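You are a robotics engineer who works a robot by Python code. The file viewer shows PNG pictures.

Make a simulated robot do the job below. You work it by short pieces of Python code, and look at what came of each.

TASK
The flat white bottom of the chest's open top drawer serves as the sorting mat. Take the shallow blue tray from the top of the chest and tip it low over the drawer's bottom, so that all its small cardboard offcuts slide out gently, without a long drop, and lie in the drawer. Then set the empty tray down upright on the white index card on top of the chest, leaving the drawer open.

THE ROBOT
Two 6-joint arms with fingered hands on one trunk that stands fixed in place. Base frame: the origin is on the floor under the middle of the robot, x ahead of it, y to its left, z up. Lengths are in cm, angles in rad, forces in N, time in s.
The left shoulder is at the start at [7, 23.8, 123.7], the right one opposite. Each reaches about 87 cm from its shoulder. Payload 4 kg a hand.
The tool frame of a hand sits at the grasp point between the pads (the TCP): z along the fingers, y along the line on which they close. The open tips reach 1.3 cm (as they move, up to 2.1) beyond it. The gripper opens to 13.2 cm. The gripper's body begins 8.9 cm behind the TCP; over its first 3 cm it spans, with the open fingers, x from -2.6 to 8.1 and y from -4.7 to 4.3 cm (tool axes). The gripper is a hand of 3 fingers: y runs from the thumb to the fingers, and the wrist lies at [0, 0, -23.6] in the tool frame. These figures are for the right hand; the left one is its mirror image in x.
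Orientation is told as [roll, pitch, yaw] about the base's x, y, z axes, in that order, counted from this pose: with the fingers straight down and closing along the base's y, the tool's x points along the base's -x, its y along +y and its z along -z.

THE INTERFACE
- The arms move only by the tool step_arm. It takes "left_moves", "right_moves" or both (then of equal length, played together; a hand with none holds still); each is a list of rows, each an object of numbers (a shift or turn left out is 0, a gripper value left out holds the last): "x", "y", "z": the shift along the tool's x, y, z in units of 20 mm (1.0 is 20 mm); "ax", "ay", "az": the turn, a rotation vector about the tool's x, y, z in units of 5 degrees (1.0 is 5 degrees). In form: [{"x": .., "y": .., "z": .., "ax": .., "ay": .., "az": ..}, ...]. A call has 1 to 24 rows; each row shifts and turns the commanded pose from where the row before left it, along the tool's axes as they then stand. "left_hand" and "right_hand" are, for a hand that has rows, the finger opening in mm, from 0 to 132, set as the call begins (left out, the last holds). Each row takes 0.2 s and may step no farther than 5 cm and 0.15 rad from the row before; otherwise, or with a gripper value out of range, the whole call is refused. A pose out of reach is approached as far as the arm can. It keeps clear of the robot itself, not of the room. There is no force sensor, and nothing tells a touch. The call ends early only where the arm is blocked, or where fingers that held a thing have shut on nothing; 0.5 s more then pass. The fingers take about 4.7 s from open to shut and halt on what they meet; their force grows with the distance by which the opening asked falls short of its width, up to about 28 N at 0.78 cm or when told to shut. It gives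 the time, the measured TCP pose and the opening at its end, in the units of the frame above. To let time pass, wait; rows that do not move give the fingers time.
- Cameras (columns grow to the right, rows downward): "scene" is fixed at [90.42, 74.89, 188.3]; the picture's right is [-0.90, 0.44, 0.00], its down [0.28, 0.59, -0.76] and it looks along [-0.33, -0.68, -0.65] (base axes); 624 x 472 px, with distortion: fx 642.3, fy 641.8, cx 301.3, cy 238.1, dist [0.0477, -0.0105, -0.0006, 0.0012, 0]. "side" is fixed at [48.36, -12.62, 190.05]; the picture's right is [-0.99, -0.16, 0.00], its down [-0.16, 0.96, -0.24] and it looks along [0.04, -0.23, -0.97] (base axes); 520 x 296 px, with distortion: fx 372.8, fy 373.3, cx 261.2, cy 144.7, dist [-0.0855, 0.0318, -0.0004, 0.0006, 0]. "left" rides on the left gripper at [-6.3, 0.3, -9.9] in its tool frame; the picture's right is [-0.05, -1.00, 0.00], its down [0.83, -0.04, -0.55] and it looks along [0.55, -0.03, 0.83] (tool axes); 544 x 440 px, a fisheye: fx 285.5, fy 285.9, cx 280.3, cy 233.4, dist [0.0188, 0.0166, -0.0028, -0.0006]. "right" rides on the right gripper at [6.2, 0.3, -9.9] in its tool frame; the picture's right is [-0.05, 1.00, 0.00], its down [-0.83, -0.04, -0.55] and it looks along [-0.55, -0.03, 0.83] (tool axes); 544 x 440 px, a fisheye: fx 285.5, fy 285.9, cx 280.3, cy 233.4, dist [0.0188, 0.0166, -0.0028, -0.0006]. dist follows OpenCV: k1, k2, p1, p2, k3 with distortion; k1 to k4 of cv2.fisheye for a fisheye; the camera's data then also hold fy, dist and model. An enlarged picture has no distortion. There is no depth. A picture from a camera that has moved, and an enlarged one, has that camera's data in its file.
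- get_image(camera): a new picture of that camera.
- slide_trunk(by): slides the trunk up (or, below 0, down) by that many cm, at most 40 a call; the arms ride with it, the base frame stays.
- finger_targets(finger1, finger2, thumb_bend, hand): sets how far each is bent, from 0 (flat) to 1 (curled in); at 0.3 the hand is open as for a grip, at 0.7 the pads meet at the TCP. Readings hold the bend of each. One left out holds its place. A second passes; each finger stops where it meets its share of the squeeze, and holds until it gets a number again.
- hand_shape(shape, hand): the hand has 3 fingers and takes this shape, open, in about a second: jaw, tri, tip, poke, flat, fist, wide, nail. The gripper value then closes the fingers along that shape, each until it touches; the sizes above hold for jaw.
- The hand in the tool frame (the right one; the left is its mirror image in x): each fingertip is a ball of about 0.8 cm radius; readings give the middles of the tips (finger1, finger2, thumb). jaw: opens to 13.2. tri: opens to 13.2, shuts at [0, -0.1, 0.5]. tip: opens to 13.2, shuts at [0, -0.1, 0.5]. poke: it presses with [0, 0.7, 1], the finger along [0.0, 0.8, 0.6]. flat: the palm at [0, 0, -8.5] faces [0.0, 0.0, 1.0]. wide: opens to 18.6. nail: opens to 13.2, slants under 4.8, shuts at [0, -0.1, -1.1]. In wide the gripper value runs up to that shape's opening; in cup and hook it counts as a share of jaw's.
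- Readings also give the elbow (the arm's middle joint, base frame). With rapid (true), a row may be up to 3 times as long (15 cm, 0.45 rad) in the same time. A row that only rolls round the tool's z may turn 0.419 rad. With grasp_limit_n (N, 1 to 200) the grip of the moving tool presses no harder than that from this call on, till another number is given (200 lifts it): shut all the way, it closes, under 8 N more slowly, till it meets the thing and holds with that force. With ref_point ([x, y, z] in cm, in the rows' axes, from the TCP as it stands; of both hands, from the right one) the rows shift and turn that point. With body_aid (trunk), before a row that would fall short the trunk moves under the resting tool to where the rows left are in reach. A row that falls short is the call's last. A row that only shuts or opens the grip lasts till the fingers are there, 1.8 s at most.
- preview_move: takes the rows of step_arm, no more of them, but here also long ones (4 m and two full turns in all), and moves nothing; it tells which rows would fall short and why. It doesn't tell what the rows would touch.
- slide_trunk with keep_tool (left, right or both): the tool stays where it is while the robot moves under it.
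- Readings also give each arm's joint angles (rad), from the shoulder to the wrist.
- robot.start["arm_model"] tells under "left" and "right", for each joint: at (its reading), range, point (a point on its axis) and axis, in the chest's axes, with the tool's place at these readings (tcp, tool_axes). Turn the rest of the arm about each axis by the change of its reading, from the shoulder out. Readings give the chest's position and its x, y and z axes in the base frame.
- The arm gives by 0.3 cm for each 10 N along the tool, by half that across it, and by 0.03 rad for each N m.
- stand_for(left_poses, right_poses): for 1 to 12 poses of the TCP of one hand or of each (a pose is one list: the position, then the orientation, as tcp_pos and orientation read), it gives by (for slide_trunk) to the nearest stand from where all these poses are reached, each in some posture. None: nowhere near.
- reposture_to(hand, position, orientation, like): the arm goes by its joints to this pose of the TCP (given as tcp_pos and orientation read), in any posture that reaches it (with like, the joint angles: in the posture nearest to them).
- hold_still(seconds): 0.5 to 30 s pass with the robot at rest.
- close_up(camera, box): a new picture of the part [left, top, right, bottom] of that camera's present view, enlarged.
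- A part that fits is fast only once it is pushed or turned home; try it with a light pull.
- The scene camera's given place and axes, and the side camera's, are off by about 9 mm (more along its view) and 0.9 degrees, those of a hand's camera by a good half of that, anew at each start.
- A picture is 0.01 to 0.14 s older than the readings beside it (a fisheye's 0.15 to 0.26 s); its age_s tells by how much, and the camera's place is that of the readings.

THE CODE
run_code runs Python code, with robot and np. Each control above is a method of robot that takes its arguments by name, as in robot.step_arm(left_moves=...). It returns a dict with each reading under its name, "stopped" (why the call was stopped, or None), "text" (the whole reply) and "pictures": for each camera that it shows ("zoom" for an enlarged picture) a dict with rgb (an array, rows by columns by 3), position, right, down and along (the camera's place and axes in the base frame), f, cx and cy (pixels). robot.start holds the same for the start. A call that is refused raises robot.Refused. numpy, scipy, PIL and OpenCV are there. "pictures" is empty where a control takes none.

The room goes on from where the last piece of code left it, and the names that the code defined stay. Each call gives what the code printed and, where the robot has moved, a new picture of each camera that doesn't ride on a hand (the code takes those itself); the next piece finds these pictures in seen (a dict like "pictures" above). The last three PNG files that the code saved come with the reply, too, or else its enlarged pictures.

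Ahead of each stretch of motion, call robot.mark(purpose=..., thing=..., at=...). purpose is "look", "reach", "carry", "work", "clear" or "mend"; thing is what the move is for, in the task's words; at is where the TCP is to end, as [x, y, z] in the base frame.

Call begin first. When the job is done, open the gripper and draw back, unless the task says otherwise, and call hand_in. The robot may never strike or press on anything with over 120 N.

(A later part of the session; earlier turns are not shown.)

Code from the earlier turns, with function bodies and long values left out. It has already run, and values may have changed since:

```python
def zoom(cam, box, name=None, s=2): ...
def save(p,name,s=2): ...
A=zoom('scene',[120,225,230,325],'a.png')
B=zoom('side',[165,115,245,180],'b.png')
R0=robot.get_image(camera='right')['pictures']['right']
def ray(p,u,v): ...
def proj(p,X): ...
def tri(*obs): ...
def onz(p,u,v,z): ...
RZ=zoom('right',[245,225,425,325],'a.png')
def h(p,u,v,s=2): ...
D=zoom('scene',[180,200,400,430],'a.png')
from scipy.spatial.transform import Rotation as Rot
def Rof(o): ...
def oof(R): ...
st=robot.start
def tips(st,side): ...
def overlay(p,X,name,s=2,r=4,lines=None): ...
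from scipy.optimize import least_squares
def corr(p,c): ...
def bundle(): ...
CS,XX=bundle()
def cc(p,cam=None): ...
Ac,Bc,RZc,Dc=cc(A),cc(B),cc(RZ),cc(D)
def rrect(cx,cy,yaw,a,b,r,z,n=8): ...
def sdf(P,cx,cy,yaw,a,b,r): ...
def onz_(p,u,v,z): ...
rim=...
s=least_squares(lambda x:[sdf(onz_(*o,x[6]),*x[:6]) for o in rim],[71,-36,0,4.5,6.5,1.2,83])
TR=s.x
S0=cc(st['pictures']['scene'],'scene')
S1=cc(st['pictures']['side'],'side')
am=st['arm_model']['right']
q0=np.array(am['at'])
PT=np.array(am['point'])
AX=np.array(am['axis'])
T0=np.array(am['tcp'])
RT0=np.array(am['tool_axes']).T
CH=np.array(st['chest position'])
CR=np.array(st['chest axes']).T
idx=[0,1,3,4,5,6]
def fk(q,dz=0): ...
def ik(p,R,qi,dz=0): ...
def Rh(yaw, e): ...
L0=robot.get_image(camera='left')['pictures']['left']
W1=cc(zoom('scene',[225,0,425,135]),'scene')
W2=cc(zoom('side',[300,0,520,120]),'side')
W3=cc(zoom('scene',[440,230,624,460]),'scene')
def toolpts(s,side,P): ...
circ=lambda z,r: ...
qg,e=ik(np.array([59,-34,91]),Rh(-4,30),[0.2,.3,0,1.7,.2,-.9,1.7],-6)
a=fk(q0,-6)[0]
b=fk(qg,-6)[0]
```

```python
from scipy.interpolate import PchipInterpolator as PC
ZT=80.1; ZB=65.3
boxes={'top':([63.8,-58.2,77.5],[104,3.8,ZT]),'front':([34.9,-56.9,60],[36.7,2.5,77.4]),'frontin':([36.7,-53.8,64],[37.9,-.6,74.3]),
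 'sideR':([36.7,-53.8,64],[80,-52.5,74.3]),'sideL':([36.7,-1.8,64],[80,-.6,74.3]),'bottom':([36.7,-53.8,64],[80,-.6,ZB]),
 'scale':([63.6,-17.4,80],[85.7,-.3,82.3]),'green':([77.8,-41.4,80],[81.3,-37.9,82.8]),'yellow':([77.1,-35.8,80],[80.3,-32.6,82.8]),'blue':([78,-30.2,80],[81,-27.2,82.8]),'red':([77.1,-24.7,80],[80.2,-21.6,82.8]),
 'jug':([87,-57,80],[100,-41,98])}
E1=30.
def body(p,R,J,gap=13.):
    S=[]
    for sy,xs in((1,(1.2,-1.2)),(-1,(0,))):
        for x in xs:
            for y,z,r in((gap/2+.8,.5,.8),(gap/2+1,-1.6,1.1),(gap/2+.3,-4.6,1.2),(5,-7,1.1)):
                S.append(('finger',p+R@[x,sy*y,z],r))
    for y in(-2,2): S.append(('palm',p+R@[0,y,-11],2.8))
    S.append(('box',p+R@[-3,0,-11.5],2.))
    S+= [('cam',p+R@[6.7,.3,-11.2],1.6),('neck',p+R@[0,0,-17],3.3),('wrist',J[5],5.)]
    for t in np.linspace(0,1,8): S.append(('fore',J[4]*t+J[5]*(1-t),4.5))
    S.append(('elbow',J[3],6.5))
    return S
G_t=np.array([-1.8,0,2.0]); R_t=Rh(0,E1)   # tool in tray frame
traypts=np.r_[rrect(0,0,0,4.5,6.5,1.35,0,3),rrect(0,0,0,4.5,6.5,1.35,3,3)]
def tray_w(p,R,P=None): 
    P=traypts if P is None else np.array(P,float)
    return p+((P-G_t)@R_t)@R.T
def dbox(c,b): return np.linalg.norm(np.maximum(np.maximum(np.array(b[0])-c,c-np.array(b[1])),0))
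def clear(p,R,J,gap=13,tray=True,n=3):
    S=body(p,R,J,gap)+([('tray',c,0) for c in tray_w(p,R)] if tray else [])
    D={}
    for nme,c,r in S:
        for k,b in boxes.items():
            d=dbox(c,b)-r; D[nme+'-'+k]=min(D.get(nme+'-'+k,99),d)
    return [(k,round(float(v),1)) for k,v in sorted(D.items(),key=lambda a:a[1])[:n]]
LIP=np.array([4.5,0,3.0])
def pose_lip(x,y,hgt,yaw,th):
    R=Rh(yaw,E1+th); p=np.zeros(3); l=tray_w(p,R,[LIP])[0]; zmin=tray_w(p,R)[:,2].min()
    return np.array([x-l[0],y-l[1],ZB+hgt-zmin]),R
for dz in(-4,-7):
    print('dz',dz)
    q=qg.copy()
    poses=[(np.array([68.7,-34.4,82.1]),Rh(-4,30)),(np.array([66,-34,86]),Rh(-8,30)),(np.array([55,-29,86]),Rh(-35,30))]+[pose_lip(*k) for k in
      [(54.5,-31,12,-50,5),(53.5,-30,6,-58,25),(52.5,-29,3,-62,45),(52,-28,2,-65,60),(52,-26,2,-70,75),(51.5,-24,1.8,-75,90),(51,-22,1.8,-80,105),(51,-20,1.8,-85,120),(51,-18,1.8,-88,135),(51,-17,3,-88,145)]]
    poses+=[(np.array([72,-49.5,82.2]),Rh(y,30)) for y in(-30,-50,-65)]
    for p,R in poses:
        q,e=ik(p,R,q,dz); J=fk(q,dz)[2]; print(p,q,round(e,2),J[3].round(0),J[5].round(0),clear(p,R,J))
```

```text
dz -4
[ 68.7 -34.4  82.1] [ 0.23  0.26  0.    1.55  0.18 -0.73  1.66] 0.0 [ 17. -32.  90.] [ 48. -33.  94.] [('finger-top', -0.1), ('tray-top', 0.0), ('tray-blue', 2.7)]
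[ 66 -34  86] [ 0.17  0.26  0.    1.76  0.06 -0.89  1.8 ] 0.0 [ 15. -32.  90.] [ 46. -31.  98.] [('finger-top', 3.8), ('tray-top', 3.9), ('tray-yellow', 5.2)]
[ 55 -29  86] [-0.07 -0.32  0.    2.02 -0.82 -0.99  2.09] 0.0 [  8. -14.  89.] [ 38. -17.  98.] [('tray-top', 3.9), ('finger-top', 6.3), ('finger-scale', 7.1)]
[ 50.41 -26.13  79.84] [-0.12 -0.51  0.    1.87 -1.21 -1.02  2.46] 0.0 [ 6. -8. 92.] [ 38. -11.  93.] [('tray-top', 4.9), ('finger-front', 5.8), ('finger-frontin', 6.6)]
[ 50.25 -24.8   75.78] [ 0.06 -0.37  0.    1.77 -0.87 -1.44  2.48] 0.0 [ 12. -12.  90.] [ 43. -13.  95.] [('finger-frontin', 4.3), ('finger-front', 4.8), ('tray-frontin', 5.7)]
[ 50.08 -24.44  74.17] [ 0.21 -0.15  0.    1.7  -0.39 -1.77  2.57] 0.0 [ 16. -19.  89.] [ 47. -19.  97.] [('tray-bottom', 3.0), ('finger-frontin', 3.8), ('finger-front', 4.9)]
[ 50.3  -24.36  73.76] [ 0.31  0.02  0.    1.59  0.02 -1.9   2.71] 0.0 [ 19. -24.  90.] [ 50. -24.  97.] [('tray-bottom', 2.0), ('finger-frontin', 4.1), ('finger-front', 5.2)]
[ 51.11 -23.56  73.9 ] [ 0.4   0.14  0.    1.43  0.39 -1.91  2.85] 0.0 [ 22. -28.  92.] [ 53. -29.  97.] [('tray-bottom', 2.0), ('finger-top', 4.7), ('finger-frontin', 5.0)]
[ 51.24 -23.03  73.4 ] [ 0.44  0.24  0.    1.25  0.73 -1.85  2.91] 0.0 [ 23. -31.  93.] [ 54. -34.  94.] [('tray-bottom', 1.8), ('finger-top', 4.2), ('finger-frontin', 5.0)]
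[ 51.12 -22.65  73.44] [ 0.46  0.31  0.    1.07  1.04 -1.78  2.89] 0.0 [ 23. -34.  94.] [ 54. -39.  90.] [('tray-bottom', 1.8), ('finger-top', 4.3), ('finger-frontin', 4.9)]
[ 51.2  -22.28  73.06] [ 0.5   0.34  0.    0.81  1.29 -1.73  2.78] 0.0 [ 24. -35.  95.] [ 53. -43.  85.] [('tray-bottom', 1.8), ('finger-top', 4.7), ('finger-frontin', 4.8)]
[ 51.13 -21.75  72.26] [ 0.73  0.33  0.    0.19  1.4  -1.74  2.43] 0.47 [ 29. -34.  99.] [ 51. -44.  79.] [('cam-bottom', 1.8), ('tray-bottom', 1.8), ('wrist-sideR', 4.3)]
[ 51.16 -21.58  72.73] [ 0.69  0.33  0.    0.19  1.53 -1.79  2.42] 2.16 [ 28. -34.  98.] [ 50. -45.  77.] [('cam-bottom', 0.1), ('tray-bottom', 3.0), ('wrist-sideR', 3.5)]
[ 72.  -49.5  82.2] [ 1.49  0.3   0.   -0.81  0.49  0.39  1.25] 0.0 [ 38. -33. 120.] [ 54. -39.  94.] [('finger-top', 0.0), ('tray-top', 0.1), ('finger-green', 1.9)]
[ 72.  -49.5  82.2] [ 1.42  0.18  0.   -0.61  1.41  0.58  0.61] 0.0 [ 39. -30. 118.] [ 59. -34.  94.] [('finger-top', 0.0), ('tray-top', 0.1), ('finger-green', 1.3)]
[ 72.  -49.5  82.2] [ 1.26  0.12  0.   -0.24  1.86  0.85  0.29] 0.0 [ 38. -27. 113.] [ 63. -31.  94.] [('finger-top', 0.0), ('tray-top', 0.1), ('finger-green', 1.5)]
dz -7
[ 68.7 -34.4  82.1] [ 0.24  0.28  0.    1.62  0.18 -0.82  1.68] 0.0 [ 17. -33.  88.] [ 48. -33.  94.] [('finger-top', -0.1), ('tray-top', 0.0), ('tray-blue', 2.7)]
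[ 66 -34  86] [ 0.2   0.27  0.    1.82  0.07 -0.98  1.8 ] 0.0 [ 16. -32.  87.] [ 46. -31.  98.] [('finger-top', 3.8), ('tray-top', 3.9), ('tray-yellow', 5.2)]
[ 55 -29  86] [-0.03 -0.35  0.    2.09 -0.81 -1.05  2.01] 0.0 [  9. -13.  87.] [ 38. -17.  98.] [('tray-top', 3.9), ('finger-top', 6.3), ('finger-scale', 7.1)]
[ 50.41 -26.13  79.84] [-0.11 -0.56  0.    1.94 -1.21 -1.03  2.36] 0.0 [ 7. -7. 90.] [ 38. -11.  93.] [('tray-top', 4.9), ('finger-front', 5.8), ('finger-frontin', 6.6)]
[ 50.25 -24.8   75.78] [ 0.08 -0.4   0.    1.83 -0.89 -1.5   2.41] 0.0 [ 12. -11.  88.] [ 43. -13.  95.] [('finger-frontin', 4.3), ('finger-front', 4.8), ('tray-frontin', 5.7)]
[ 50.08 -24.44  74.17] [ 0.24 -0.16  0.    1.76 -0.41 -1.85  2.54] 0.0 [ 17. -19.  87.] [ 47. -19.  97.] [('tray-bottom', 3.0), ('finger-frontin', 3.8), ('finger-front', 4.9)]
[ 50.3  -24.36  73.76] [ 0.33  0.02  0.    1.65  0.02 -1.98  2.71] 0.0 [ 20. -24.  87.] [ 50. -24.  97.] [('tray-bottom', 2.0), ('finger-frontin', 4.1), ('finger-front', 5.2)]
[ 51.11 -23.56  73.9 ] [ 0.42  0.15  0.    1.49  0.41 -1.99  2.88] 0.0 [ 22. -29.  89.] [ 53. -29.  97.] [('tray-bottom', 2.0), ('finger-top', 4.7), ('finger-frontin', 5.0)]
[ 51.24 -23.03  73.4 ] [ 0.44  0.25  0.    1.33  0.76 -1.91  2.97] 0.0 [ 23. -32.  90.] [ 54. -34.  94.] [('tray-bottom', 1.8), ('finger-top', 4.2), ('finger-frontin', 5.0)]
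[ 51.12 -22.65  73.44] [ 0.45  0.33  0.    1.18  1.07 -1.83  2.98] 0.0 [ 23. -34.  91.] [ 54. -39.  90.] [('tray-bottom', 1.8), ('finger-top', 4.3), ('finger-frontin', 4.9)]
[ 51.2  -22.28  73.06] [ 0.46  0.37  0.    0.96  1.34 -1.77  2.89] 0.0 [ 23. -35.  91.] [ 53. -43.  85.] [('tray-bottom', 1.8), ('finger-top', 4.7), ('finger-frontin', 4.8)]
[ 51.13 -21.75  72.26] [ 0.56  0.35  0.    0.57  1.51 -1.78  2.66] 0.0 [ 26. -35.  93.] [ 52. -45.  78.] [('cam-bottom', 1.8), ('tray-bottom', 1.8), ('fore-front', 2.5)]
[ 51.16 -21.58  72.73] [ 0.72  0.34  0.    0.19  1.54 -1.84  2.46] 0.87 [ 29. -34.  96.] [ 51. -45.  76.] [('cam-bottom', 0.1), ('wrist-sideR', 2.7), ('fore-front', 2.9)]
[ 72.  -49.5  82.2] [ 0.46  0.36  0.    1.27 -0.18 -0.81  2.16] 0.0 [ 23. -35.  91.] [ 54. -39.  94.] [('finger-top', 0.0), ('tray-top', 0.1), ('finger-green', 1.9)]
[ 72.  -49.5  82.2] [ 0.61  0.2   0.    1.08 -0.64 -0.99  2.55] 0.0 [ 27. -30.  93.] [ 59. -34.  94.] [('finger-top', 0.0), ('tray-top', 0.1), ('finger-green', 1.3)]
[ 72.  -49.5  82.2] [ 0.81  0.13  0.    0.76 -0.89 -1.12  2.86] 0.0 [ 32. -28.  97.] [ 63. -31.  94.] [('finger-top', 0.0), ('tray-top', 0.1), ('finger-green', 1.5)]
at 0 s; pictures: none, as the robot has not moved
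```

```python
import time
AXn=AX/np.maximum(np.linalg.norm(AX,axis=1,keepdims=True),1e-9)
KK=[np.array([[0,-a[2],a[1]],[a[2],0,-a[0]],[-a[1],a[0],0]]) for a in AXn]
def fk2(q,dz=0):
    R=np.eye(3); t=np.zeros(3); J=[];Aa=[]
    for i in range(7):
        J.append(R@PT[i]+t); Aa.append(R@AXn[i])
        if i==2: continue
        d=q[i]-q0[i]; Ri=np.eye(3)+np.sin(d)*KK[i]+(1-np.cos(d))*KK[i]@KK[i]
        t=t+R@(PT[i]-Ri@PT[i]); R=R@Ri
    o=CH+[0,0,dz]
    return CR@(R@T0+t)+o, CR@R@RT0, np.array(J)@CR.T+o, np.array(Aa)@CR.T
def ik2(p,R,qi,dz=0):
    q=np.array(qi,float).copy()
    for it in range(40):
        a,b,J,Aa=fk2(q,dz); M=R@b.T
        e=np.r_[p-a,20*Rot.from_matrix(M).as_rotvec()]
        if np.linalg.norm(e)<1e-4: break
        Jm=np.r_[np.cross(Aa[idx],a-J[idx]).T,20*Aa[idx].T]
        d=np.linalg.solve(Jm.T@Jm+1e-2*np.eye(6),Jm.T@e); d*=min(1,.3/np.abs(d).max())
        q[idx]+=d; q[3]=max(q[3],.25)
    return q,np.linalg.norm(e),J
for sg in(-1,1):
  for dz in(-5,-8):
    print('sign',sg,'dz',dz)
    q=np.array([.23,.26,0,1.55,.18,-.73,1.66])
    if sg<0: ks=[(57.5,-37,12,-30,8),(56.5,-36,6,-38,25),(55,-34,3,-45,45),(54,-31,2,-52,60),(53.5,-27.5,2,-60,75),(52.5,-24,1.8,-68,90),(52,-20.5,1.8,-76,105),(51,-17,1.8,-84,120),(50.5,-14,1.8,-90,135),(50.5,-13,4,-90,145)]
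    else: ks=[(57.5,-19,12,30,8),(56.5,-20,6,40,25),(55,-22,3,50,45),(54,-24,2,58,60),(53.5,-28,2,66,75),(52.5,-32,1.8,74,90),(52,-37,1.8,80,105),(51,-41,1.8,86,120),(50.5,-43,1.8,90,135),(50.5,-43,4,90,145)]
    for k in ks:
        p,R=pose_lip(*k); q,e,J=ik2(p,R,q,dz); print(k[4],p,q,round(e,2),J[3].round(0),J[5].round(0),clear(p,R,J))
```

```text
sign -1 dz -5
8 [ 51.98 -33.81  80.16] [-0.15  0.04  0.    2.07 -0.43 -1.13  2.13] 0.0 [  5. -25.  87.] [ 36. -24.  95.] [('tray-top', 3.6), ('finger-top', 7.0), ('box-front', 7.5)]
25 [ 51.67 -32.22  75.78] [ 0.02  0.    0.    1.92 -0.36 -1.44  2.19] 0.0 [ 10. -24.  87.] [ 41. -24.  95.] [('tray-top', 5.1), ('tray-bottom', 6.0), ('finger-frontin', 6.8)]
45 [ 51.35 -30.35  74.17] [ 0.21  0.07  0.    1.73 -0.11 -1.76  2.32] 0.0 [ 17. -26.  88.] [ 47. -26.  97.] [('tray-bottom', 3.0), ('finger-frontin', 6.0), ('finger-top', 6.6)]
60 [ 51.53 -27.84  73.76] [ 0.35  0.11  0.    1.55  0.11 -1.9   2.48] 0.0 [ 21. -27.  90.] [ 52. -28.  97.] [('tray-bottom', 2.0), ('finger-top', 5.6), ('finger-frontin', 6.0)]
75 [ 52.2  -25.25  73.9 ] [ 0.47  0.16  0.    1.34  0.39 -1.95  2.65] 0.0 [ 24. -29.  92.] [ 55. -31.  97.] [('tray-bottom', 2.0), ('finger-top', 3.9), ('tray-top', 6.0)]
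90 [ 52.13 -23.07  73.4 ] [ 0.52  0.22  0.    1.16  0.68 -1.9   2.78] 0.0 [ 25. -31.  93.] [ 57. -34.  94.] [('tray-bottom', 1.8), ('finger-top', 3.3), ('palm-top', 5.5)]
105 [ 52.16 -21.14  73.44] [ 0.53  0.27  0.    1.01  0.97 -1.83  2.85] 0.0 [ 25. -32.  94.] [ 56. -37.  90.] [('tray-bottom', 1.8), ('finger-top', 3.1), ('palm-top', 5.1)]
120 [ 51.24 -19.27  73.06] [ 0.47  0.3   0.    0.92  1.27 -1.73  2.85] 0.0 [ 23. -33.  93.] [ 53. -40.  85.] [('tray-bottom', 1.8), ('finger-top', 4.6), ('finger-frontin', 4.9)]
135 [ 50.5  -17.75  72.26] [ 0.46  0.29  0.    0.7   1.52 -1.69  2.71] 0.0 [ 23. -33.  93.] [ 51. -41.  78.] [('fore-front', 1.6), ('cam-bottom', 1.8), ('tray-bottom', 1.8)]
145 [ 50.5  -17.59  73.73] [ 0.61  0.28  0.    0.36  1.6  -1.78  2.53] 0.0 [ 27. -33.  95.] [ 51. -41.  76.] [('cam-bottom', 1.1), ('fore-front', 1.9), ('fore-frontin', 3.8)]
sign -1 dz -8
8 [ 51.98 -33.81  80.16] [-0.12  0.04  0.    2.14 -0.41 -1.23  2.09] 0.0 [  6. -25.  84.] [ 36. -24.  95.] [('tray-top', 3.6), ('finger-top', 7.0), ('box-front', 7.5)]
25 [ 51.67 -32.22  75.78] [ 0.04  0.    0.    1.98 -0.36 -1.53  2.16] 0.0 [ 11. -24.  84.] [ 41. -24.  95.] [('tray-top', 5.1), ('tray-bottom', 6.0), ('finger-frontin', 6.8)]
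45 [ 51.35 -30.35  74.17] [ 0.24  0.08  0.    1.79 -0.11 -1.85  2.3 ] 0.0 [ 17. -26.  86.] [ 47. -26.  97.] [('tray-bottom', 3.0), ('finger-frontin', 6.0), ('finger-top', 6.6)]
60 [ 51.53 -27.84  73.76] [ 0.38  0.12  0.    1.61  0.12 -1.99  2.48] 0.0 [ 21. -28.  87.] [ 52. -28.  97.] [('tray-bottom', 2.0), ('finger-top', 5.6), ('finger-frontin', 6.0)]
75 [ 52.2  -25.25  73.9 ] [ 0.49  0.17  0.    1.41  0.4  -2.03  2.68] 0.0 [ 24. -29.  89.] [ 55. -31.  97.] [('tray-bottom', 2.0), ('finger-top', 3.9), ('tray-top', 6.0)]
90 [ 52.13 -23.07  73.4 ] [ 0.53  0.23  0.    1.24  0.71 -1.97  2.84] 0.0 [ 25. -31.  90.] [ 57. -34.  94.] [('tray-bottom', 1.8), ('finger-top', 3.3), ('palm-top', 5.5)]
105 [ 52.16 -21.14  73.44] [ 0.52  0.28  0.    1.11  1.01 -1.88  2.93] 0.0 [ 25. -33.  91.] [ 56. -37.  90.] [('tray-bottom', 1.8), ('finger-top', 3.1), ('palm-top', 5.1)]
120 [ 51.24 -19.27  73.06] [ 0.44  0.32  0.    1.05  1.31 -1.77  2.96] 0.0 [ 23. -34.  90.] [ 53. -40.  85.] [('tray-bottom', 1.8), ('fore-front', 4.0), ('finger-top', 4.6)]
135 [ 50.5  -17.75  72.26] [ 0.39  0.32  0.    0.9   1.57 -1.69  2.85] 0.0 [ 21. -34.  89.] [ 51. -41.  78.] [('fore-front', 0.0), ('cam-bottom', 1.8), ('tray-bottom', 1.8)]
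145 [ 50.5  -17.59  73.73] [ 0.46  0.31  0.    0.72  1.69 -1.77  2.75] 0.0 [ 23. -33.  90.] [ 51. -41.  76.] [('fore-front', -0.7), ('cam-bottom', 1.1), ('fore-frontin', 1.5)]
sign 1 dz -5
8 [ 51.98 -22.19  80.16] [-0.17  0.39  0.    2.04  0.72 -0.99  1.17] 0.0 [  5. -36.  89.] [ 36. -31.  95.] [('tray-top', 3.6), ('finger-top', 6.4), ('tray-scale', 7.0)]
25 [ 51.8  -23.94  75.78] [ 0.02  0.35  0.    1.86  0.7  -1.35  0.99] 0.0 [ 10. -35.  89.] [ 41. -33.  95.] [('tray-top', 4.9), ('finger-top', 5.7), ('tray-bottom', 6.0)]
45 [ 51.68 -25.95  74.17] [ 0.23  0.22  0.    1.69  0.43 -1.74  0.78] 0.0 [ 17. -31.  89.] [ 48. -31.  97.] [('tray-bottom', 3.0), ('finger-top', 5.0), ('finger-frontin', 6.8)]
60 [ 51.87 -27.41  73.76] [ 0.36  0.1   0.    1.54  0.1  -1.9   0.55] 0.0 [ 21. -27.  90.] [ 52. -27.  97.] [('tray-bottom', 2.0), ('finger-top', 4.3), ('finger-frontin', 6.6)]
75 [ 52.44 -30.37  73.9 ] [ 0.46  0.02  0.    1.38 -0.23 -1.93  0.33] 0.0 [ 24. -25.  91.] [ 55. -25.  97.] [('tray-bottom', 2.0), ('finger-top', 3.0), ('tray-top', 5.6)]
90 [ 52.22 -32.96  73.4 ] [ 0.46 -0.05  0.    1.28 -0.57 -1.86  0.17] 0.0 [ 24. -22.  91.] [ 55. -22.  94.] [('tray-bottom', 1.8), ('finger-top', 3.0), ('tray-top', 5.7)]
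105 [ 52.12 -36.35  73.44] [ 0.44 -0.08  0.    1.18 -0.86 -1.76  0.1 ] 0.0 [ 23. -21.  91.] [ 55. -20.  90.] [('tray-bottom', 1.8), ('finger-top', 3.4), ('palm-top', 5.6)]
120 [ 51.16 -38.72  73.06] [ 0.38 -0.11  0.    1.11 -1.14 -1.64  0.13] 0.0 [ 21. -20.  90.] [ 53. -18.  85.] [('tray-bottom', 1.8), ('fore-front', 4.2), ('finger-top', 4.5)]
135 [ 50.5  -39.25  72.26] [ 0.37 -0.14  0.    0.9  -1.43 -1.58  0.31] 0.0 [ 21. -19.  90.] [ 50. -16.  78.] [('fore-front', 0.5), ('cam-bottom', 1.8), ('tray-bottom', 1.8)]
145 [ 50.5  -38.41  73.73] [ 0.45 -0.15  0.    0.69 -1.59 -1.65  0.44] 0.0 [ 23. -19.  92.] [ 50. -15.  76.] [('fore-front', -0.1), ('cam-bottom', 1.1), ('fore-frontin', 2.2)]
sign 1 dz -8
8 [ 51.98 -22.19  80.16] [-0.14  0.43  0.    2.11  0.72 -1.05  1.25] 0.0 [  6. -37.  87.] [ 36. -31.  95.] [('tray-top', 3.6), ('finger-top', 6.4), ('tray-scale', 7.0)]
25 [ 51.8  -23.94  75.78] [ 0.04  0.38  0.    1.93  0.72 -1.42  1.05] 0.0 [ 11. -36.  86.] [ 41. -33.  95.] [('tray-top', 4.9), ('finger-top', 5.7), ('tray-bottom', 6.0)]
45 [ 51.68 -25.95  74.17] [ 0.26  0.23  0.    1.75  0.45 -1.82  0.81] 0.0 [ 18. -31.  86.] [ 48. -31.  97.] [('tray-bottom', 3.0), ('finger-top', 5.0), ('finger-frontin', 6.8)]
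60 [ 51.87 -27.41  73.76] [ 0.39  0.11  0.    1.6   0.11 -1.98  0.56] 0.0 [ 22. -27.  87.] [ 52. -27.  97.] [('tray-bottom', 2.0), ('finger-top', 4.3), ('finger-frontin', 6.6)]
75 [ 52.44 -30.37  73.9 ] [ 0.48  0.03  0.    1.45 -0.24 -2.02  0.31] 0.0 [ 24. -25.  89.] [ 55. -25.  97.] [('tray-bottom', 2.0), ('finger-top', 3.0), ('tray-top', 5.6)]
90 [ 52.22 -32.96  73.4 ] [ 0.47 -0.05  0.    1.35 -0.59 -1.94  0.12] 0.0 [ 24. -22.  89.] [ 55. -22.  94.] [('tray-bottom', 1.8), ('finger-top', 3.0), ('tray-top', 5.7)]
105 [ 52.12 -36.35  73.44] [ 0.45 -0.09  0.    1.28 -0.88 -1.82  0.03] 0.0 [ 23. -21.  88.] [ 55. -20.  90.] [('tray-bottom', 1.8), ('finger-top', 3.4), ('fore-front', 5.1)]
120 [ 51.16 -38.72  73.06] [ 0.36 -0.12  0.    1.23 -1.16 -1.68  0.04] 0.0 [ 21. -20.  87.] [ 53. -18.  85.] [('tray-bottom', 1.8), ('fore-front', 2.6), ('finger-top', 4.5)]
135 [ 50.5  -39.25  72.26] [ 0.33 -0.15  0.    1.06 -1.44 -1.6   0.19] 0.0 [ 20. -19.  87.] [ 50. -16.  78.] [('fore-front', -0.9), ('fore-frontin', 1.7), ('cam-bottom', 1.8)]
145 [ 50.5  -38.41  73.73] [ 0.37 -0.17  0.    0.9  -1.62 -1.65  0.29] 0.0 [ 21. -18.  87.] [ 50. -15.  76.] [('fore-front', -1.8), ('fore-frontin', 0.5), ('cam-bottom', 1.1)]
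at 0 s; pictures: none, as the robot has not moved
```

```python
E1=22.; R_t=Rh(0,E1); G_t=np.array([-1.8,0,2.0])
def rows_from(p,R,poses):
    rows=[]
    for p2,R2 in poses:
        d=R.T@(p2-p)/2.0; a=np.degrees(Rot.from_matrix(R.T@R2).as_rotvec())/5
        rows.append(dict(zip(['x','y','z','ax','ay','az'],[float(v) for v in np.r_[d,a]]))); p,R=p2,R2
    return rows
for dz in(0,-3,-5):
    print('dz',dz)
    q=np.array([.23,.26,0,1.55,.18,-.73,1.66])
    poses=[(np.array([68.7,-34.4,82.1]),Rh(-4,E1))]+[pose_lip(*k) for k in [(57.5,-37,13,-30,10),(56.5,-36,7,-38,28),(55,-34,3,-45,48),(53,-30,2,-52,68),(52,-25.5,2,-62,85),(51.5,-22,1.8,-70,100),(51,-18.5,1.8,-77,115),(50.5,-16,1.8,-82,125),(50.5,-14,1.8,-86,135),(50.5,-13,2.5,-88,145)]]+[(np.array([72,-49.5,82.2]),Rh(y,E1)) for y in(-45,-65)]
    for p,R in poses:
        q,e,J=ik2(p,R,q,dz); print(p,q,round(e,2),J[3].round(0),J[5].round(0),clear(p,R,J))
ps=np.array(st['right_tcp_pos']); Rs=Rof(st['right_orientation'])
pre=np.array([59,-33.7,91.]); Rpre=Rh(-4.1,E1)
print(robot.preview_move(right_moves=rows_from(ps,Rs,[(pre,Rpre)]))['text'])
qg,e,J=ik2(pre,Rpre,[0.2,.3,0,1.7,.2,-.9,1.7],0); print(qg)
path=[fk2(q0+(qg-q0)*t)[:2] for t in np.linspace(0,1,24)]
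print(robot.preview_move(right_moves=rows_from(*path[0],path[1:]))['text'])
print(oof(Rpre))
```

```text
dz 0
[ 68.7 -34.4  82.1] [ 0.18  0.23  0.    1.4   0.15 -0.39  1.65] 0.0 [ 15. -31.  94.] [ 47. -33.  91.] [('finger-top', -0.1), ('tray-top', 0.0), ('tray-blue', 2.7)]
[ 51.98 -33.81  81.36] [-0.22 -0.    0.    1.94 -0.59 -0.87  2.27] 0.0 [  3. -24.  92.] [ 35. -24.  94.] [('tray-top', 3.8), ('finger-top', 7.1), ('box-front', 7.3)]
[ 51.75 -32.29  77.02] [-0.05 -0.03  0.    1.83 -0.46 -1.22  2.26] 0.0 [  8. -23.  92.] [ 40. -23.  95.] [('tray-top', 4.5), ('finger-top', 6.6), ('finger-front', 7.0)]
[ 51.49 -30.49  74.32] [ 0.14  0.03  0.    1.65 -0.21 -1.54  2.33] 0.0 [ 14. -25.  92.] [ 46. -25.  97.] [('tray-bottom', 3.0), ('finger-frontin', 6.1), ('finger-top', 6.5)]
[ 50.98 -27.41  73.89] [ 0.31  0.09  0.    1.46  0.09 -1.77  2.47] 0.0 [ 19. -27.  94.] [ 51. -27.  98.] [('tray-bottom', 2.0), ('finger-frontin', 5.4), ('finger-top', 6.1)]
[ 51.27 -24.14  73.75] [ 0.43  0.14  0.    1.23  0.39 -1.82  2.65] 0.0 [ 23. -28.  96.] [ 55. -30.  96.] [('tray-bottom', 2.0), ('finger-top', 4.7), ('finger-frontin', 5.5)]
[ 51.54 -22.1   73.48] [ 0.5   0.2   0.    1.02  0.68 -1.77  2.73] 0.0 [ 25. -30.  98.] [ 56. -34.  94.] [('tray-bottom', 1.8), ('finger-top', 3.8), ('finger-frontin', 5.5)]
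[ 51.4  -20.21  73.23] [ 0.54  0.24  0.    0.81  0.96 -1.71  2.72] 0.0 [ 26. -31.  99.] [ 55. -37.  89.] [('tray-bottom', 1.8), ('finger-top', 3.9), ('finger-frontin', 5.2)]
[ 50.89 -18.77  72.83] [ 0.54  0.25  0.    0.67  1.14 -1.66  2.67] 0.0 [ 26. -32.  99.] [ 54. -38.  86.] [('tray-bottom', 1.8), ('finger-frontin', 4.6), ('finger-top', 4.8)]
[ 50.76 -17.74  72.26] [ 0.75  0.25  0.    0.25  1.25 -1.61  2.4 ] 1.07 [ 29. -32. 102.] [ 53. -39.  82.] [('tray-bottom', 1.8), ('cam-bottom', 3.6), ('finger-frontin', 4.3)]
[ 50.66 -17.58  72.23] [ 0.83  0.26  0.    0.25  1.36 -1.68  2.25] 3.33 [ 29. -32. 102.] [ 51. -41.  81.] [('cam-bottom', 1.3), ('tray-bottom', 2.5), ('finger-frontin', 4.2)]
[ 72.  -49.5  82.2] [ 0.55  0.19  0.    0.86 -0.98 -0.68  2.89] 0.0 [ 26. -30.  99.] [ 57. -34.  91.] [('finger-top', 0.0), ('tray-top', 0.1), ('finger-green', 1.2)]
[ 72.  -49.5  82.2] [ 0.99  0.09  0.    0.25 -1.37 -0.93  3.46] 1.45 [ 33. -27. 105.] [ 61. -30.  92.] [('finger-top', 0.0), ('tray-top', 0.1), ('finger-green', 1.1)]
dz -3
[ 68.7 -34.4  82.1] [ 0.17  0.25  0.    1.5   0.14 -0.49  1.68] 0.0 [ 15. -32.  91.] [ 47. -33.  91.] [('finger-top', -0.1), ('tray-top', 0.0), ('tray-blue', 2.7)]
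[ 51.98 -33.81  81.36] [-0.2  -0.    0.    2.03 -0.55 -0.96  2.2 ] 0.0 [  3. -24.  89.] [ 35. -24.  94.] [('tray-top', 3.8), ('finger-top', 7.1), ('box-front', 7.3)]
[ 51.75 -32.29  77.02] [-0.04 -0.04  0.    1.91 -0.45 -1.3   2.21] 0.0 [  9. -23.  89.] [ 40. -23.  95.] [('tray-top', 4.5), ('finger-top', 6.6), ('finger-front', 7.0)]
[ 51.49 -30.49  74.32] [ 0.16  0.03  0.    1.73 -0.21 -1.63  2.31] 0.0 [ 15. -25.  90.] [ 46. -25.  97.] [('tray-bottom', 3.0), ('finger-frontin', 6.1), ('finger-top', 6.5)]
[ 50.98 -27.41  73.89] [ 0.32  0.1   0.    1.53  0.1  -1.86  2.47] 0.0 [ 20. -27.  92.] [ 51. -27.  98.] [('tray-bottom', 2.0), ('finger-frontin', 5.4), ('finger-top', 6.1)]
[ 51.27 -24.14  73.75] [ 0.44  0.15  0.    1.32  0.41 -1.9   2.68] 0.0 [ 23. -29.  93.] [ 55. -30.  96.] [('tray-bottom', 2.0), ('finger-top', 4.7), ('finger-frontin', 5.5)]
[ 51.54 -22.1   73.48] [ 0.49  0.21  0.    1.13  0.71 -1.85  2.79] 0.0 [ 24. -30.  95.] [ 56. -34.  94.] [('tray-bottom', 1.8), ('finger-top', 3.8), ('finger-frontin', 5.5)]
[ 51.4  -20.21  73.23] [ 0.51  0.25  0.    0.96  0.99 -1.78  2.82] 0.0 [ 25. -32.  95.] [ 55. -37.  89.] [('tray-bottom', 1.8), ('finger-top', 3.9), ('finger-frontin', 5.2)]
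[ 50.89 -18.77  72.83] [ 0.48  0.27  0.    0.87  1.18 -1.72  2.8 ] 0.0 [ 24. -32.  95.] [ 54. -38.  86.] [('tray-bottom', 1.8), ('finger-frontin', 4.6), ('finger-top', 4.8)]
[ 50.76 -17.74  72.26] [ 0.51  0.27  0.    0.67  1.34 -1.68  2.69] 0.0 [ 25. -32.  95.] [ 52. -39.  82.] [('tray-bottom', 1.8), ('cam-bottom', 3.6), ('finger-frontin', 4.3)]
[ 50.66 -17.58  72.23] [ 0.58  0.27  0.    0.43  1.47 -1.73  2.55] 11.34 [ 32. -32. 102.] [ 58. -40.  86.] [('cam-bottom', 1.3), ('tray-bottom', 2.5), ('wrist-top', 3.3)]
[ 72.  -49.5  82.2] [ 0.53  0.2   0.    1.   -0.86 -0.74  2.75] 0.0 [ 25. -30.  95.] [ 57. -34.  91.] [('finger-top', 0.0), ('tray-top', 0.1), ('finger-green', 1.2)]
[ 72.  -49.5  82.2] [ 0.88  0.09  0.    0.4  -1.23 -0.99  3.24] 0.0 [ 33. -27. 103.] [ 63. -30.  91.] [('finger-top', 0.0), ('tray-top', 0.1), ('finger-green', 1.1)]
dz -5
[ 68.7 -34.4  82.1] [ 0.17  0.26  0.    1.56  0.14 -0.55  1.7 ] 0.0 [ 15. -32.  89.] [ 47. -33.  91.] [('finger-top', -0.1), ('tray-top', 0.0), ('tray-blue', 2.7)]
[ 51.98 -33.81  81.36] [-0.19 -0.    0.    2.08 -0.52 -1.01  2.16] 0.0 [  4. -24.  87.] [ 35. -24.  94.] [('tray-top', 3.8), ('finger-top', 7.1), ('box-front', 7.3)]
[ 51.75 -32.29  77.02] [-0.02 -0.04  0.    1.96 -0.45 -1.36  2.19] 0.0 [  9. -23.  87.] [ 40. -23.  95.] [('tray-top', 4.5), ('finger-top', 6.6), ('finger-front', 7.0)]
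[ 51.49 -30.49  74.32] [ 0.17  0.03  0.    1.77 -0.21 -1.69  2.3 ] 0.0 [ 15. -25.  88.] [ 46. -25.  97.] [('tray-bottom', 3.0), ('finger-frontin', 6.1), ('finger-top', 6.5)]
[ 50.98 -27.41  73.89] [ 0.34  0.1   0.    1.58  0.1  -1.91  2.48] 0.0 [ 20. -27.  90.] [ 51. -27.  98.] [('tray-bottom', 2.0), ('finger-frontin', 5.4), ('finger-top', 6.1)]
[ 51.27 -24.14  73.75] [ 0.44  0.16  0.    1.37  0.42 -1.96  2.71] 0.0 [ 23. -29.  92.] [ 55. -30.  96.] [('tray-bottom', 2.0), ('finger-top', 4.7), ('finger-frontin', 5.5)]
[ 51.54 -22.1   73.48] [ 0.49  0.22  0.    1.19  0.73 -1.9   2.83] 0.0 [ 24. -31.  93.] [ 56. -34.  94.] [('tray-bottom', 1.8), ('finger-top', 3.8), ('finger-frontin', 5.5)]
[ 51.4  -20.21  73.23] [ 0.49  0.27  0.    1.04  1.02 -1.82  2.87] 0.0 [ 24. -32.  93.] [ 55. -37.  89.] [('tray-bottom', 1.8), ('finger-top', 3.9), ('finger-frontin', 5.2)]
[ 50.89 -18.77  72.83] [ 0.46  0.28  0.    0.97  1.21 -1.75  2.87] 0.0 [ 23. -33.  93.] [ 54. -38.  86.] [('tray-bottom', 1.8), ('finger-frontin', 4.6), ('finger-top', 4.8)]
[ 50.76 -17.74  72.26] [ 0.46  0.28  0.    0.81  1.37 -1.71  2.79] 0.0 [ 23. -33.  93.] [ 52. -39.  82.] [('tray-bottom', 1.8), ('cam-bottom', 3.6), ('fore-front', 3.7)]
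[ 50.66 -17.58  72.23] [ 0.56  0.28  0.    0.52  1.49 -1.73  2.62] 0.0 [ 26. -33.  94.] [ 51. -41.  78.] [('cam-bottom', 1.3), ('tray-bottom', 2.5), ('fore-front', 2.5)]
[ 72.  -49.5  82.2] [ 0.52  0.21  0.    1.07 -0.8  -0.79  2.68] 0.0 [ 25. -30.  93.] [ 57. -34.  91.] [('finger-top', 0.0), ('tray-top', 0.1), ('finger-green', 1.2)]
[ 72.  -49.5  82.2] [ 0.82  0.1   0.    0.59 -1.15 -1.03  3.1 ] 0.0 [ 32. -27.  99.] [ 63. -30.  91.] [('finger-top', 0.0), ('tray-top', 0.1), ('finger-green', 1.1)]
right hand would fall short: row 1 (row 1: joint 2 at its end (1 is at the shoulder); short by 22.6 cm and 1.937 rad; another posture of the arm reaches the last pose; with body_aid the robot looks for a place from which the rows are in reach)
right fingertips at the last pose, as now bent (base frame): [[59.1, -41.0, 92.0], [58.2, -41.0, 89.7], [59.6, -26.1, 90.9]]
[-0.12  0.39  0.    2.    0.06 -0.69  1.93]
every row is in reach
right fingertips at the last pose, as now bent (base frame): [[59.5, -41.1, 91.8], [58.6, -41.1, 89.5], [60.0, -26.2, 90.7]]
[0.   1.19 3.07]
at 0 s; pictures: scene, side
```

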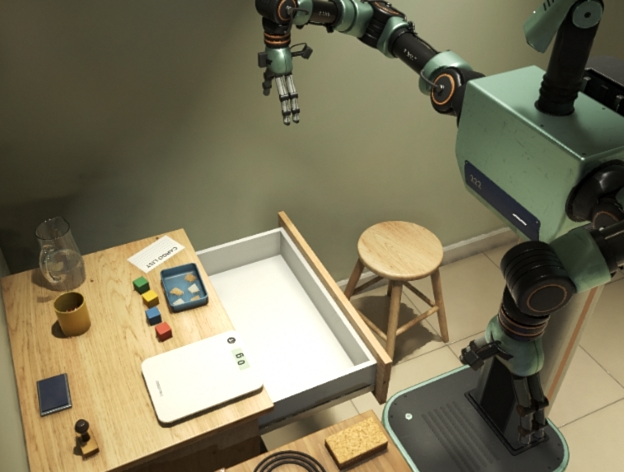

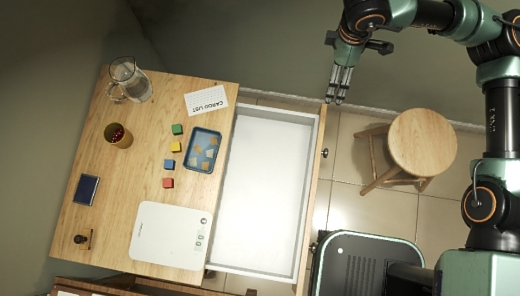

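```python
pre=np.array([60,-33.8,92.5]); Rpre=Rh(-4.1,E1)
qg,e,J=ik2(pre,Rpre,[0.2,.3,0,1.7,.2,-.9,1.7],0); print(qg)
robot.mark(purpose='reach',thing='shallow blue tray',at=[68.7,-34.4,82.1])
r=robot.hand_shape(shape='wide',hand='right'); print(r['right_fingertips'],r['right_finger_gap'])
try:
    r=robot.reposture_to(hand='right',position=[float(v) for v in pre],orientation=[float(v) for v in oof(Rpre)],like=[float(v) for v in qg])
    print(r['text'])
except robot.Refused as ex:
    print('refused',ex)
```

```text
[-0.08  0.4   0.    2.    0.08 -0.74  1.92]
[[1.19, 10.19, -1.19], [-1.23, 10.08, -1.17], [0.0, -10.21, -1.53]] 18.55
time_s: 6.3
left_tcp_pos: [41.04, 36.17, 110.84]
left_orientation: [0.0, 0.001, 0.0]
left_finger_gap: 13.21
left_shape: jaw
left_bend: [0.3, 0.3, 0.3]
left_fingertips: [[-1.17, 7.45, 0.46], [1.25, 7.47, 0.52], [-0.01, -7.56, 0.4]]
left_joint angles: [-0.134, 2.461, 0.0, 2.068, -0.794, 1.065, -1.22]
left_elbow: [13.49, 43.88, 147.76]
right_tcp_pos: [59.96, -33.73, 92.64]
right_orientation: [0.002, 1.183, 3.074]
right_finger_gap: 18.56
right_shape: wide
right_bend: [0.02, 0.02, 0.0]
right_fingertips: [[1.23, 10.15, -1.26], [-1.25, 10.19, -1.23], [-0.01, -10.18, -1.59]]
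right_joint angles: [-0.087, 0.415, 0.0, 2.012, 0.089, -0.742, 1.929]
right_elbow: [7.33, -36.7, 94.09]
trunk travel left (down, up): [-68.3, 25.7]
chest position: [0.25, 0.13, 123.71]
chest axes: [[1.0, 0.0, -0.0018], [0.0, 1.0, -0.0002], [0.0018, 0.0002, 1.0]]
at 6 s; pictures: scene, side
```

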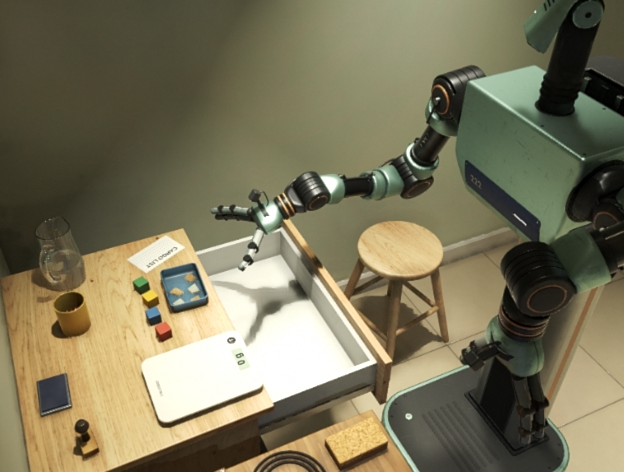

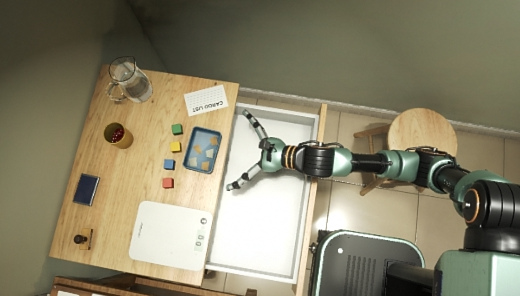

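```python
s1=r
G1=zoom('scene',[195,185,305,280]); G1['cam']='scene'; overlay(cc(G1),tips(s1,'right'),'a.png')
H1=zoom('side',[210,100,290,200]); H1['cam']='side'; overlay(cc(H1),tips(s1,'right'),'b.png')
R1=robot.get_image(camera='right')['pictures']['right']; R1['cam']='right'
card=np.array([XX['card%d'%i] for i in (1,2,3,4,1)])
overlay(cc(R1),tips(s1,'right'),'c.png',lines=[rrect(*TR),card])
print(tips(s1,'right'))
p=np.array(s1['right_tcp_pos']); R=Rof(s1['right_orientation'])
poses=[(np.array([68.7,-34.4,82.1]),Rh(-4,E1)),(np.array([60,-34.4,86]),Rh(-15,E1))]+[pose_lip(*k) for k in [(57.5,-37,13,-30,10),(56.5,-36,7,-38,28),(55,-34,3,-45,48),(53,-30,2,-52,68),(52,-25.5,2,-62,85),(51.5,-22,1.8,-70,100),(51,-18.5,1.8,-77,115),(50.5,-16,1.8,-82,125),(50.5,-14,1.8,-86,135),(50.5,-13,2.5,-88,145)]]
print(robot.preview_move(right_moves=rows_from(p,R,poses))['text'])
print(robot.preview_move(right_moves=rows_from(p,R,[(a+[0,0,4],b) for a,b in poses]))['text'])
```

```text
[[ 58.56 -43.81  94.26]
 [ 57.65 -43.78  91.96]
 [ 59.19 -23.47  93.22]]
right hand would fall short: row 12 (row 12: the arm is stretched; short by 0.2 cm and 0.175 rad; the last pose is in reach with the trunk moved by -15.0 cm; with body_aid the robot looks for a place from which the rows are in reach)
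right fingertips at the last pose, as now bent (base frame): [[40.7, -19.4, 71.1], [40.6, -18.8, 73.5], [61.0, -18.8, 72.5]]
every row is in reach
right fingertips at the last pose, as now bent (base frame): [[40.6, -19.4, 75.1], [40.6, -18.9, 77.5], [61.0, -18.8, 76.5]]
at 6 s; pictures: scene, side, a.png, b.png, c.png
```

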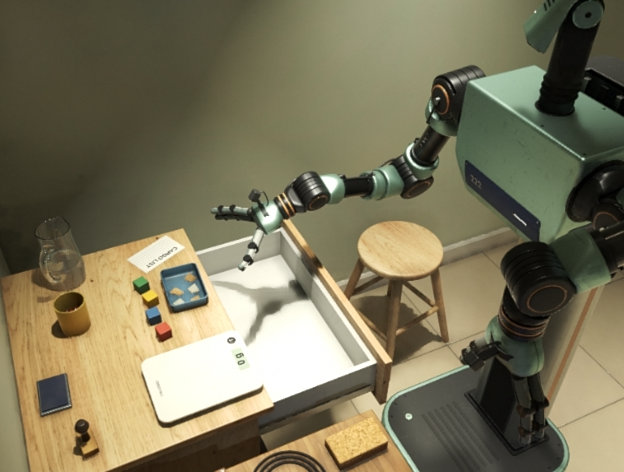

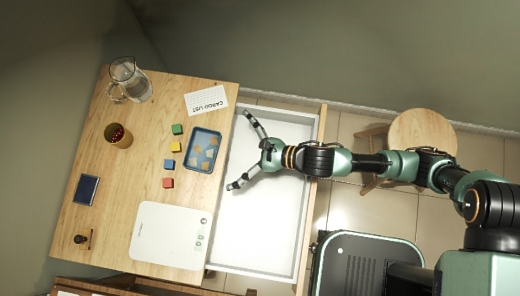

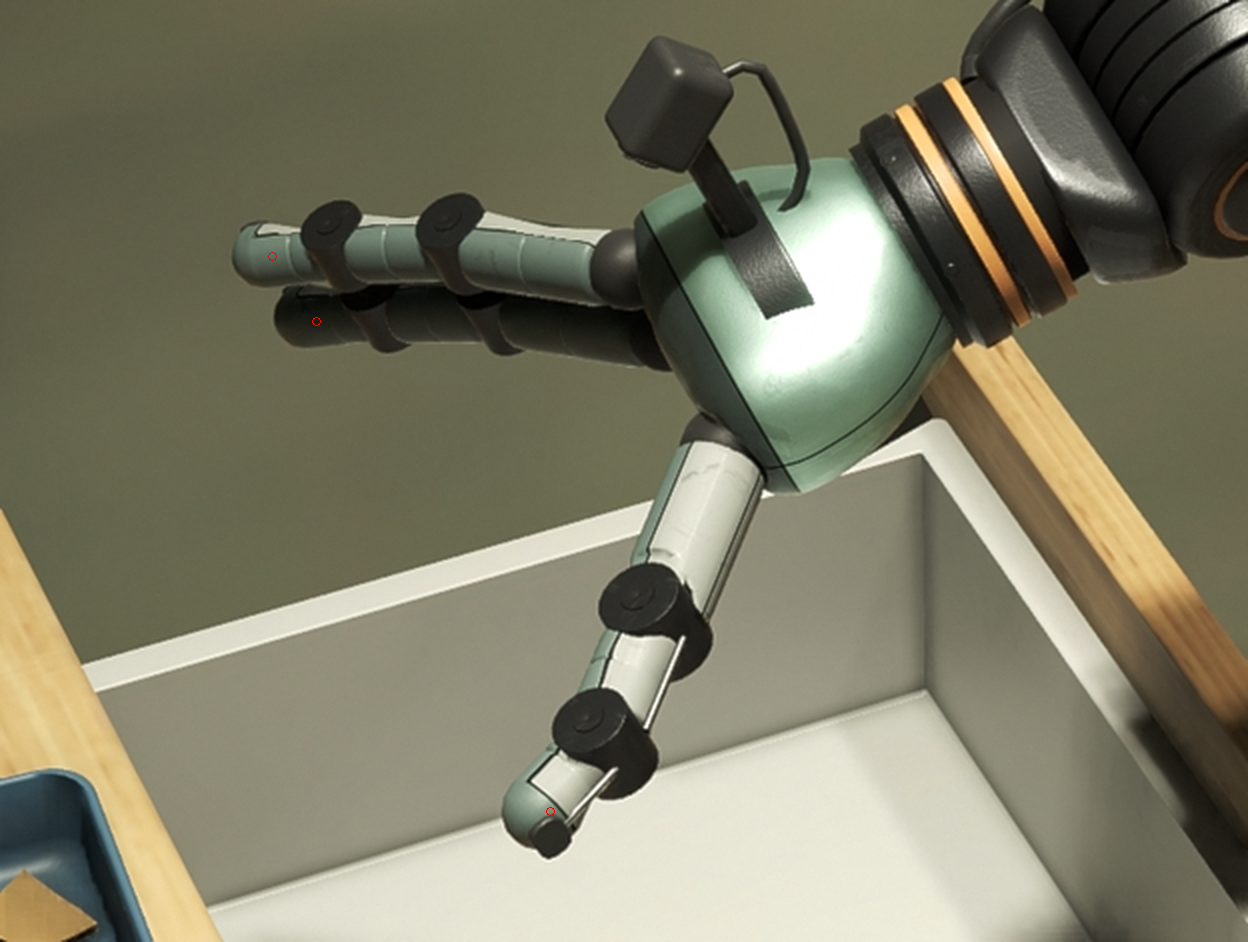

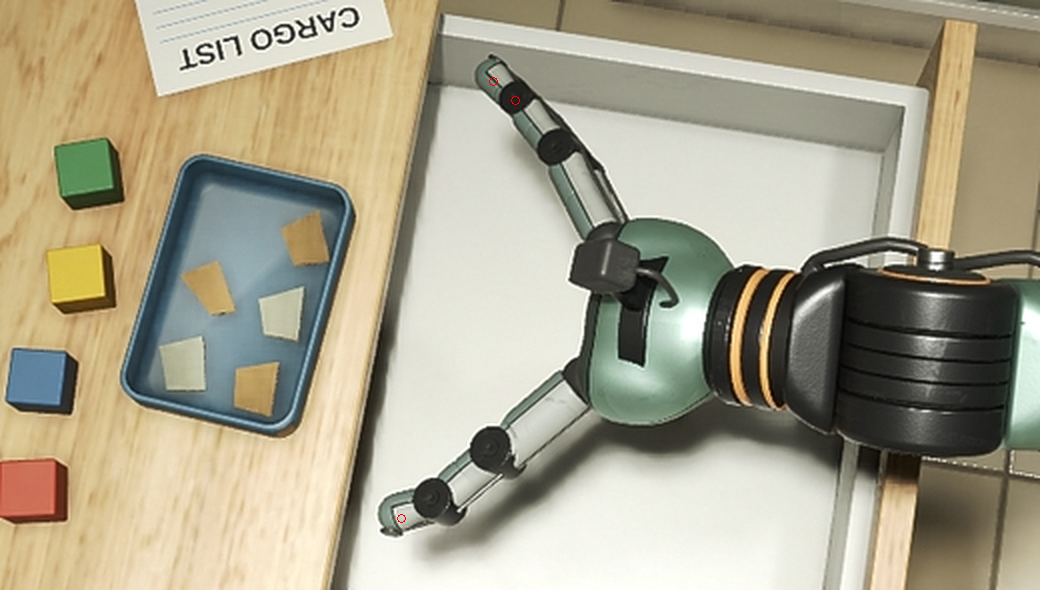

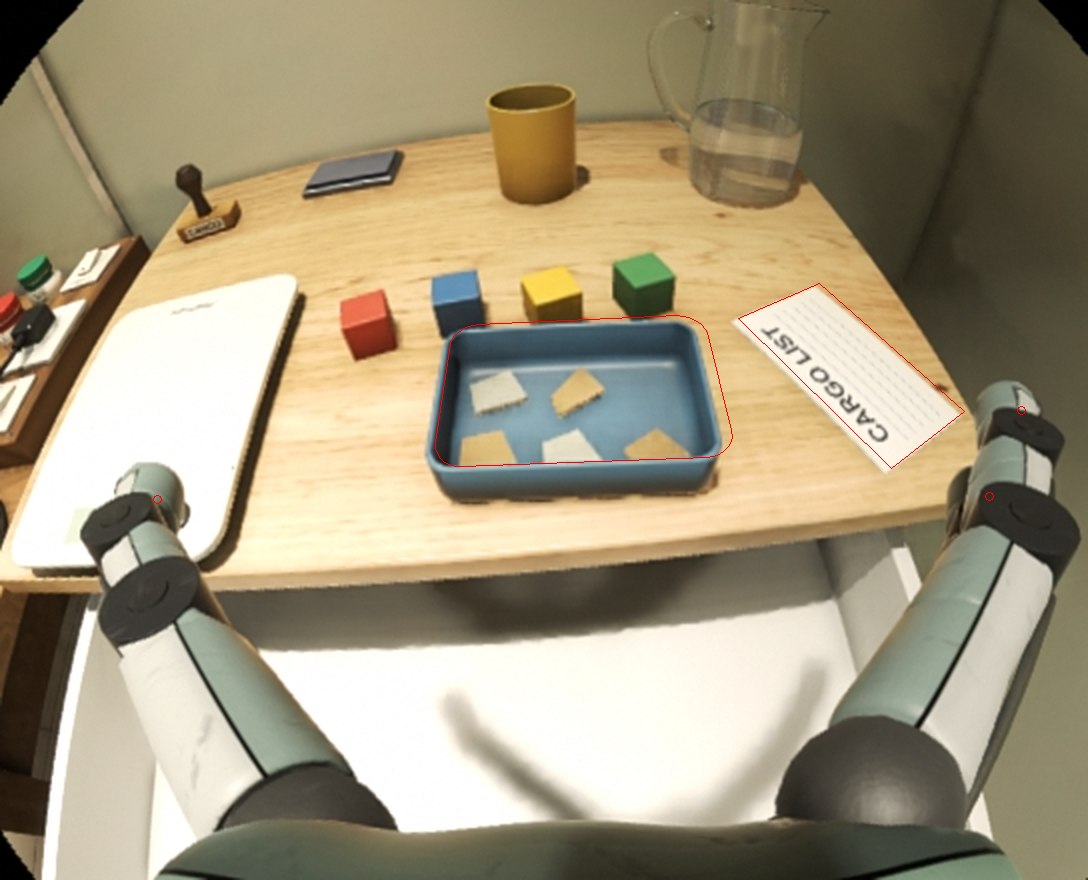

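```python
RA=zoom('right',[200,115,370,265],'a.png'); RB=zoom('right',[355,125,544,275],'b.png'); RC=zoom('right',[20,210,130,320],'c.png')
for p in (RA,RB,RC): p['cam']='right'; print(p['f'],p['cx'],p['cy'])
```

```text
839.2 255.9 413.7
503.4 -135.4 360.6
767.3 987.4 150.5
at 6 s; pictures: a.png, b.png, c.png
```

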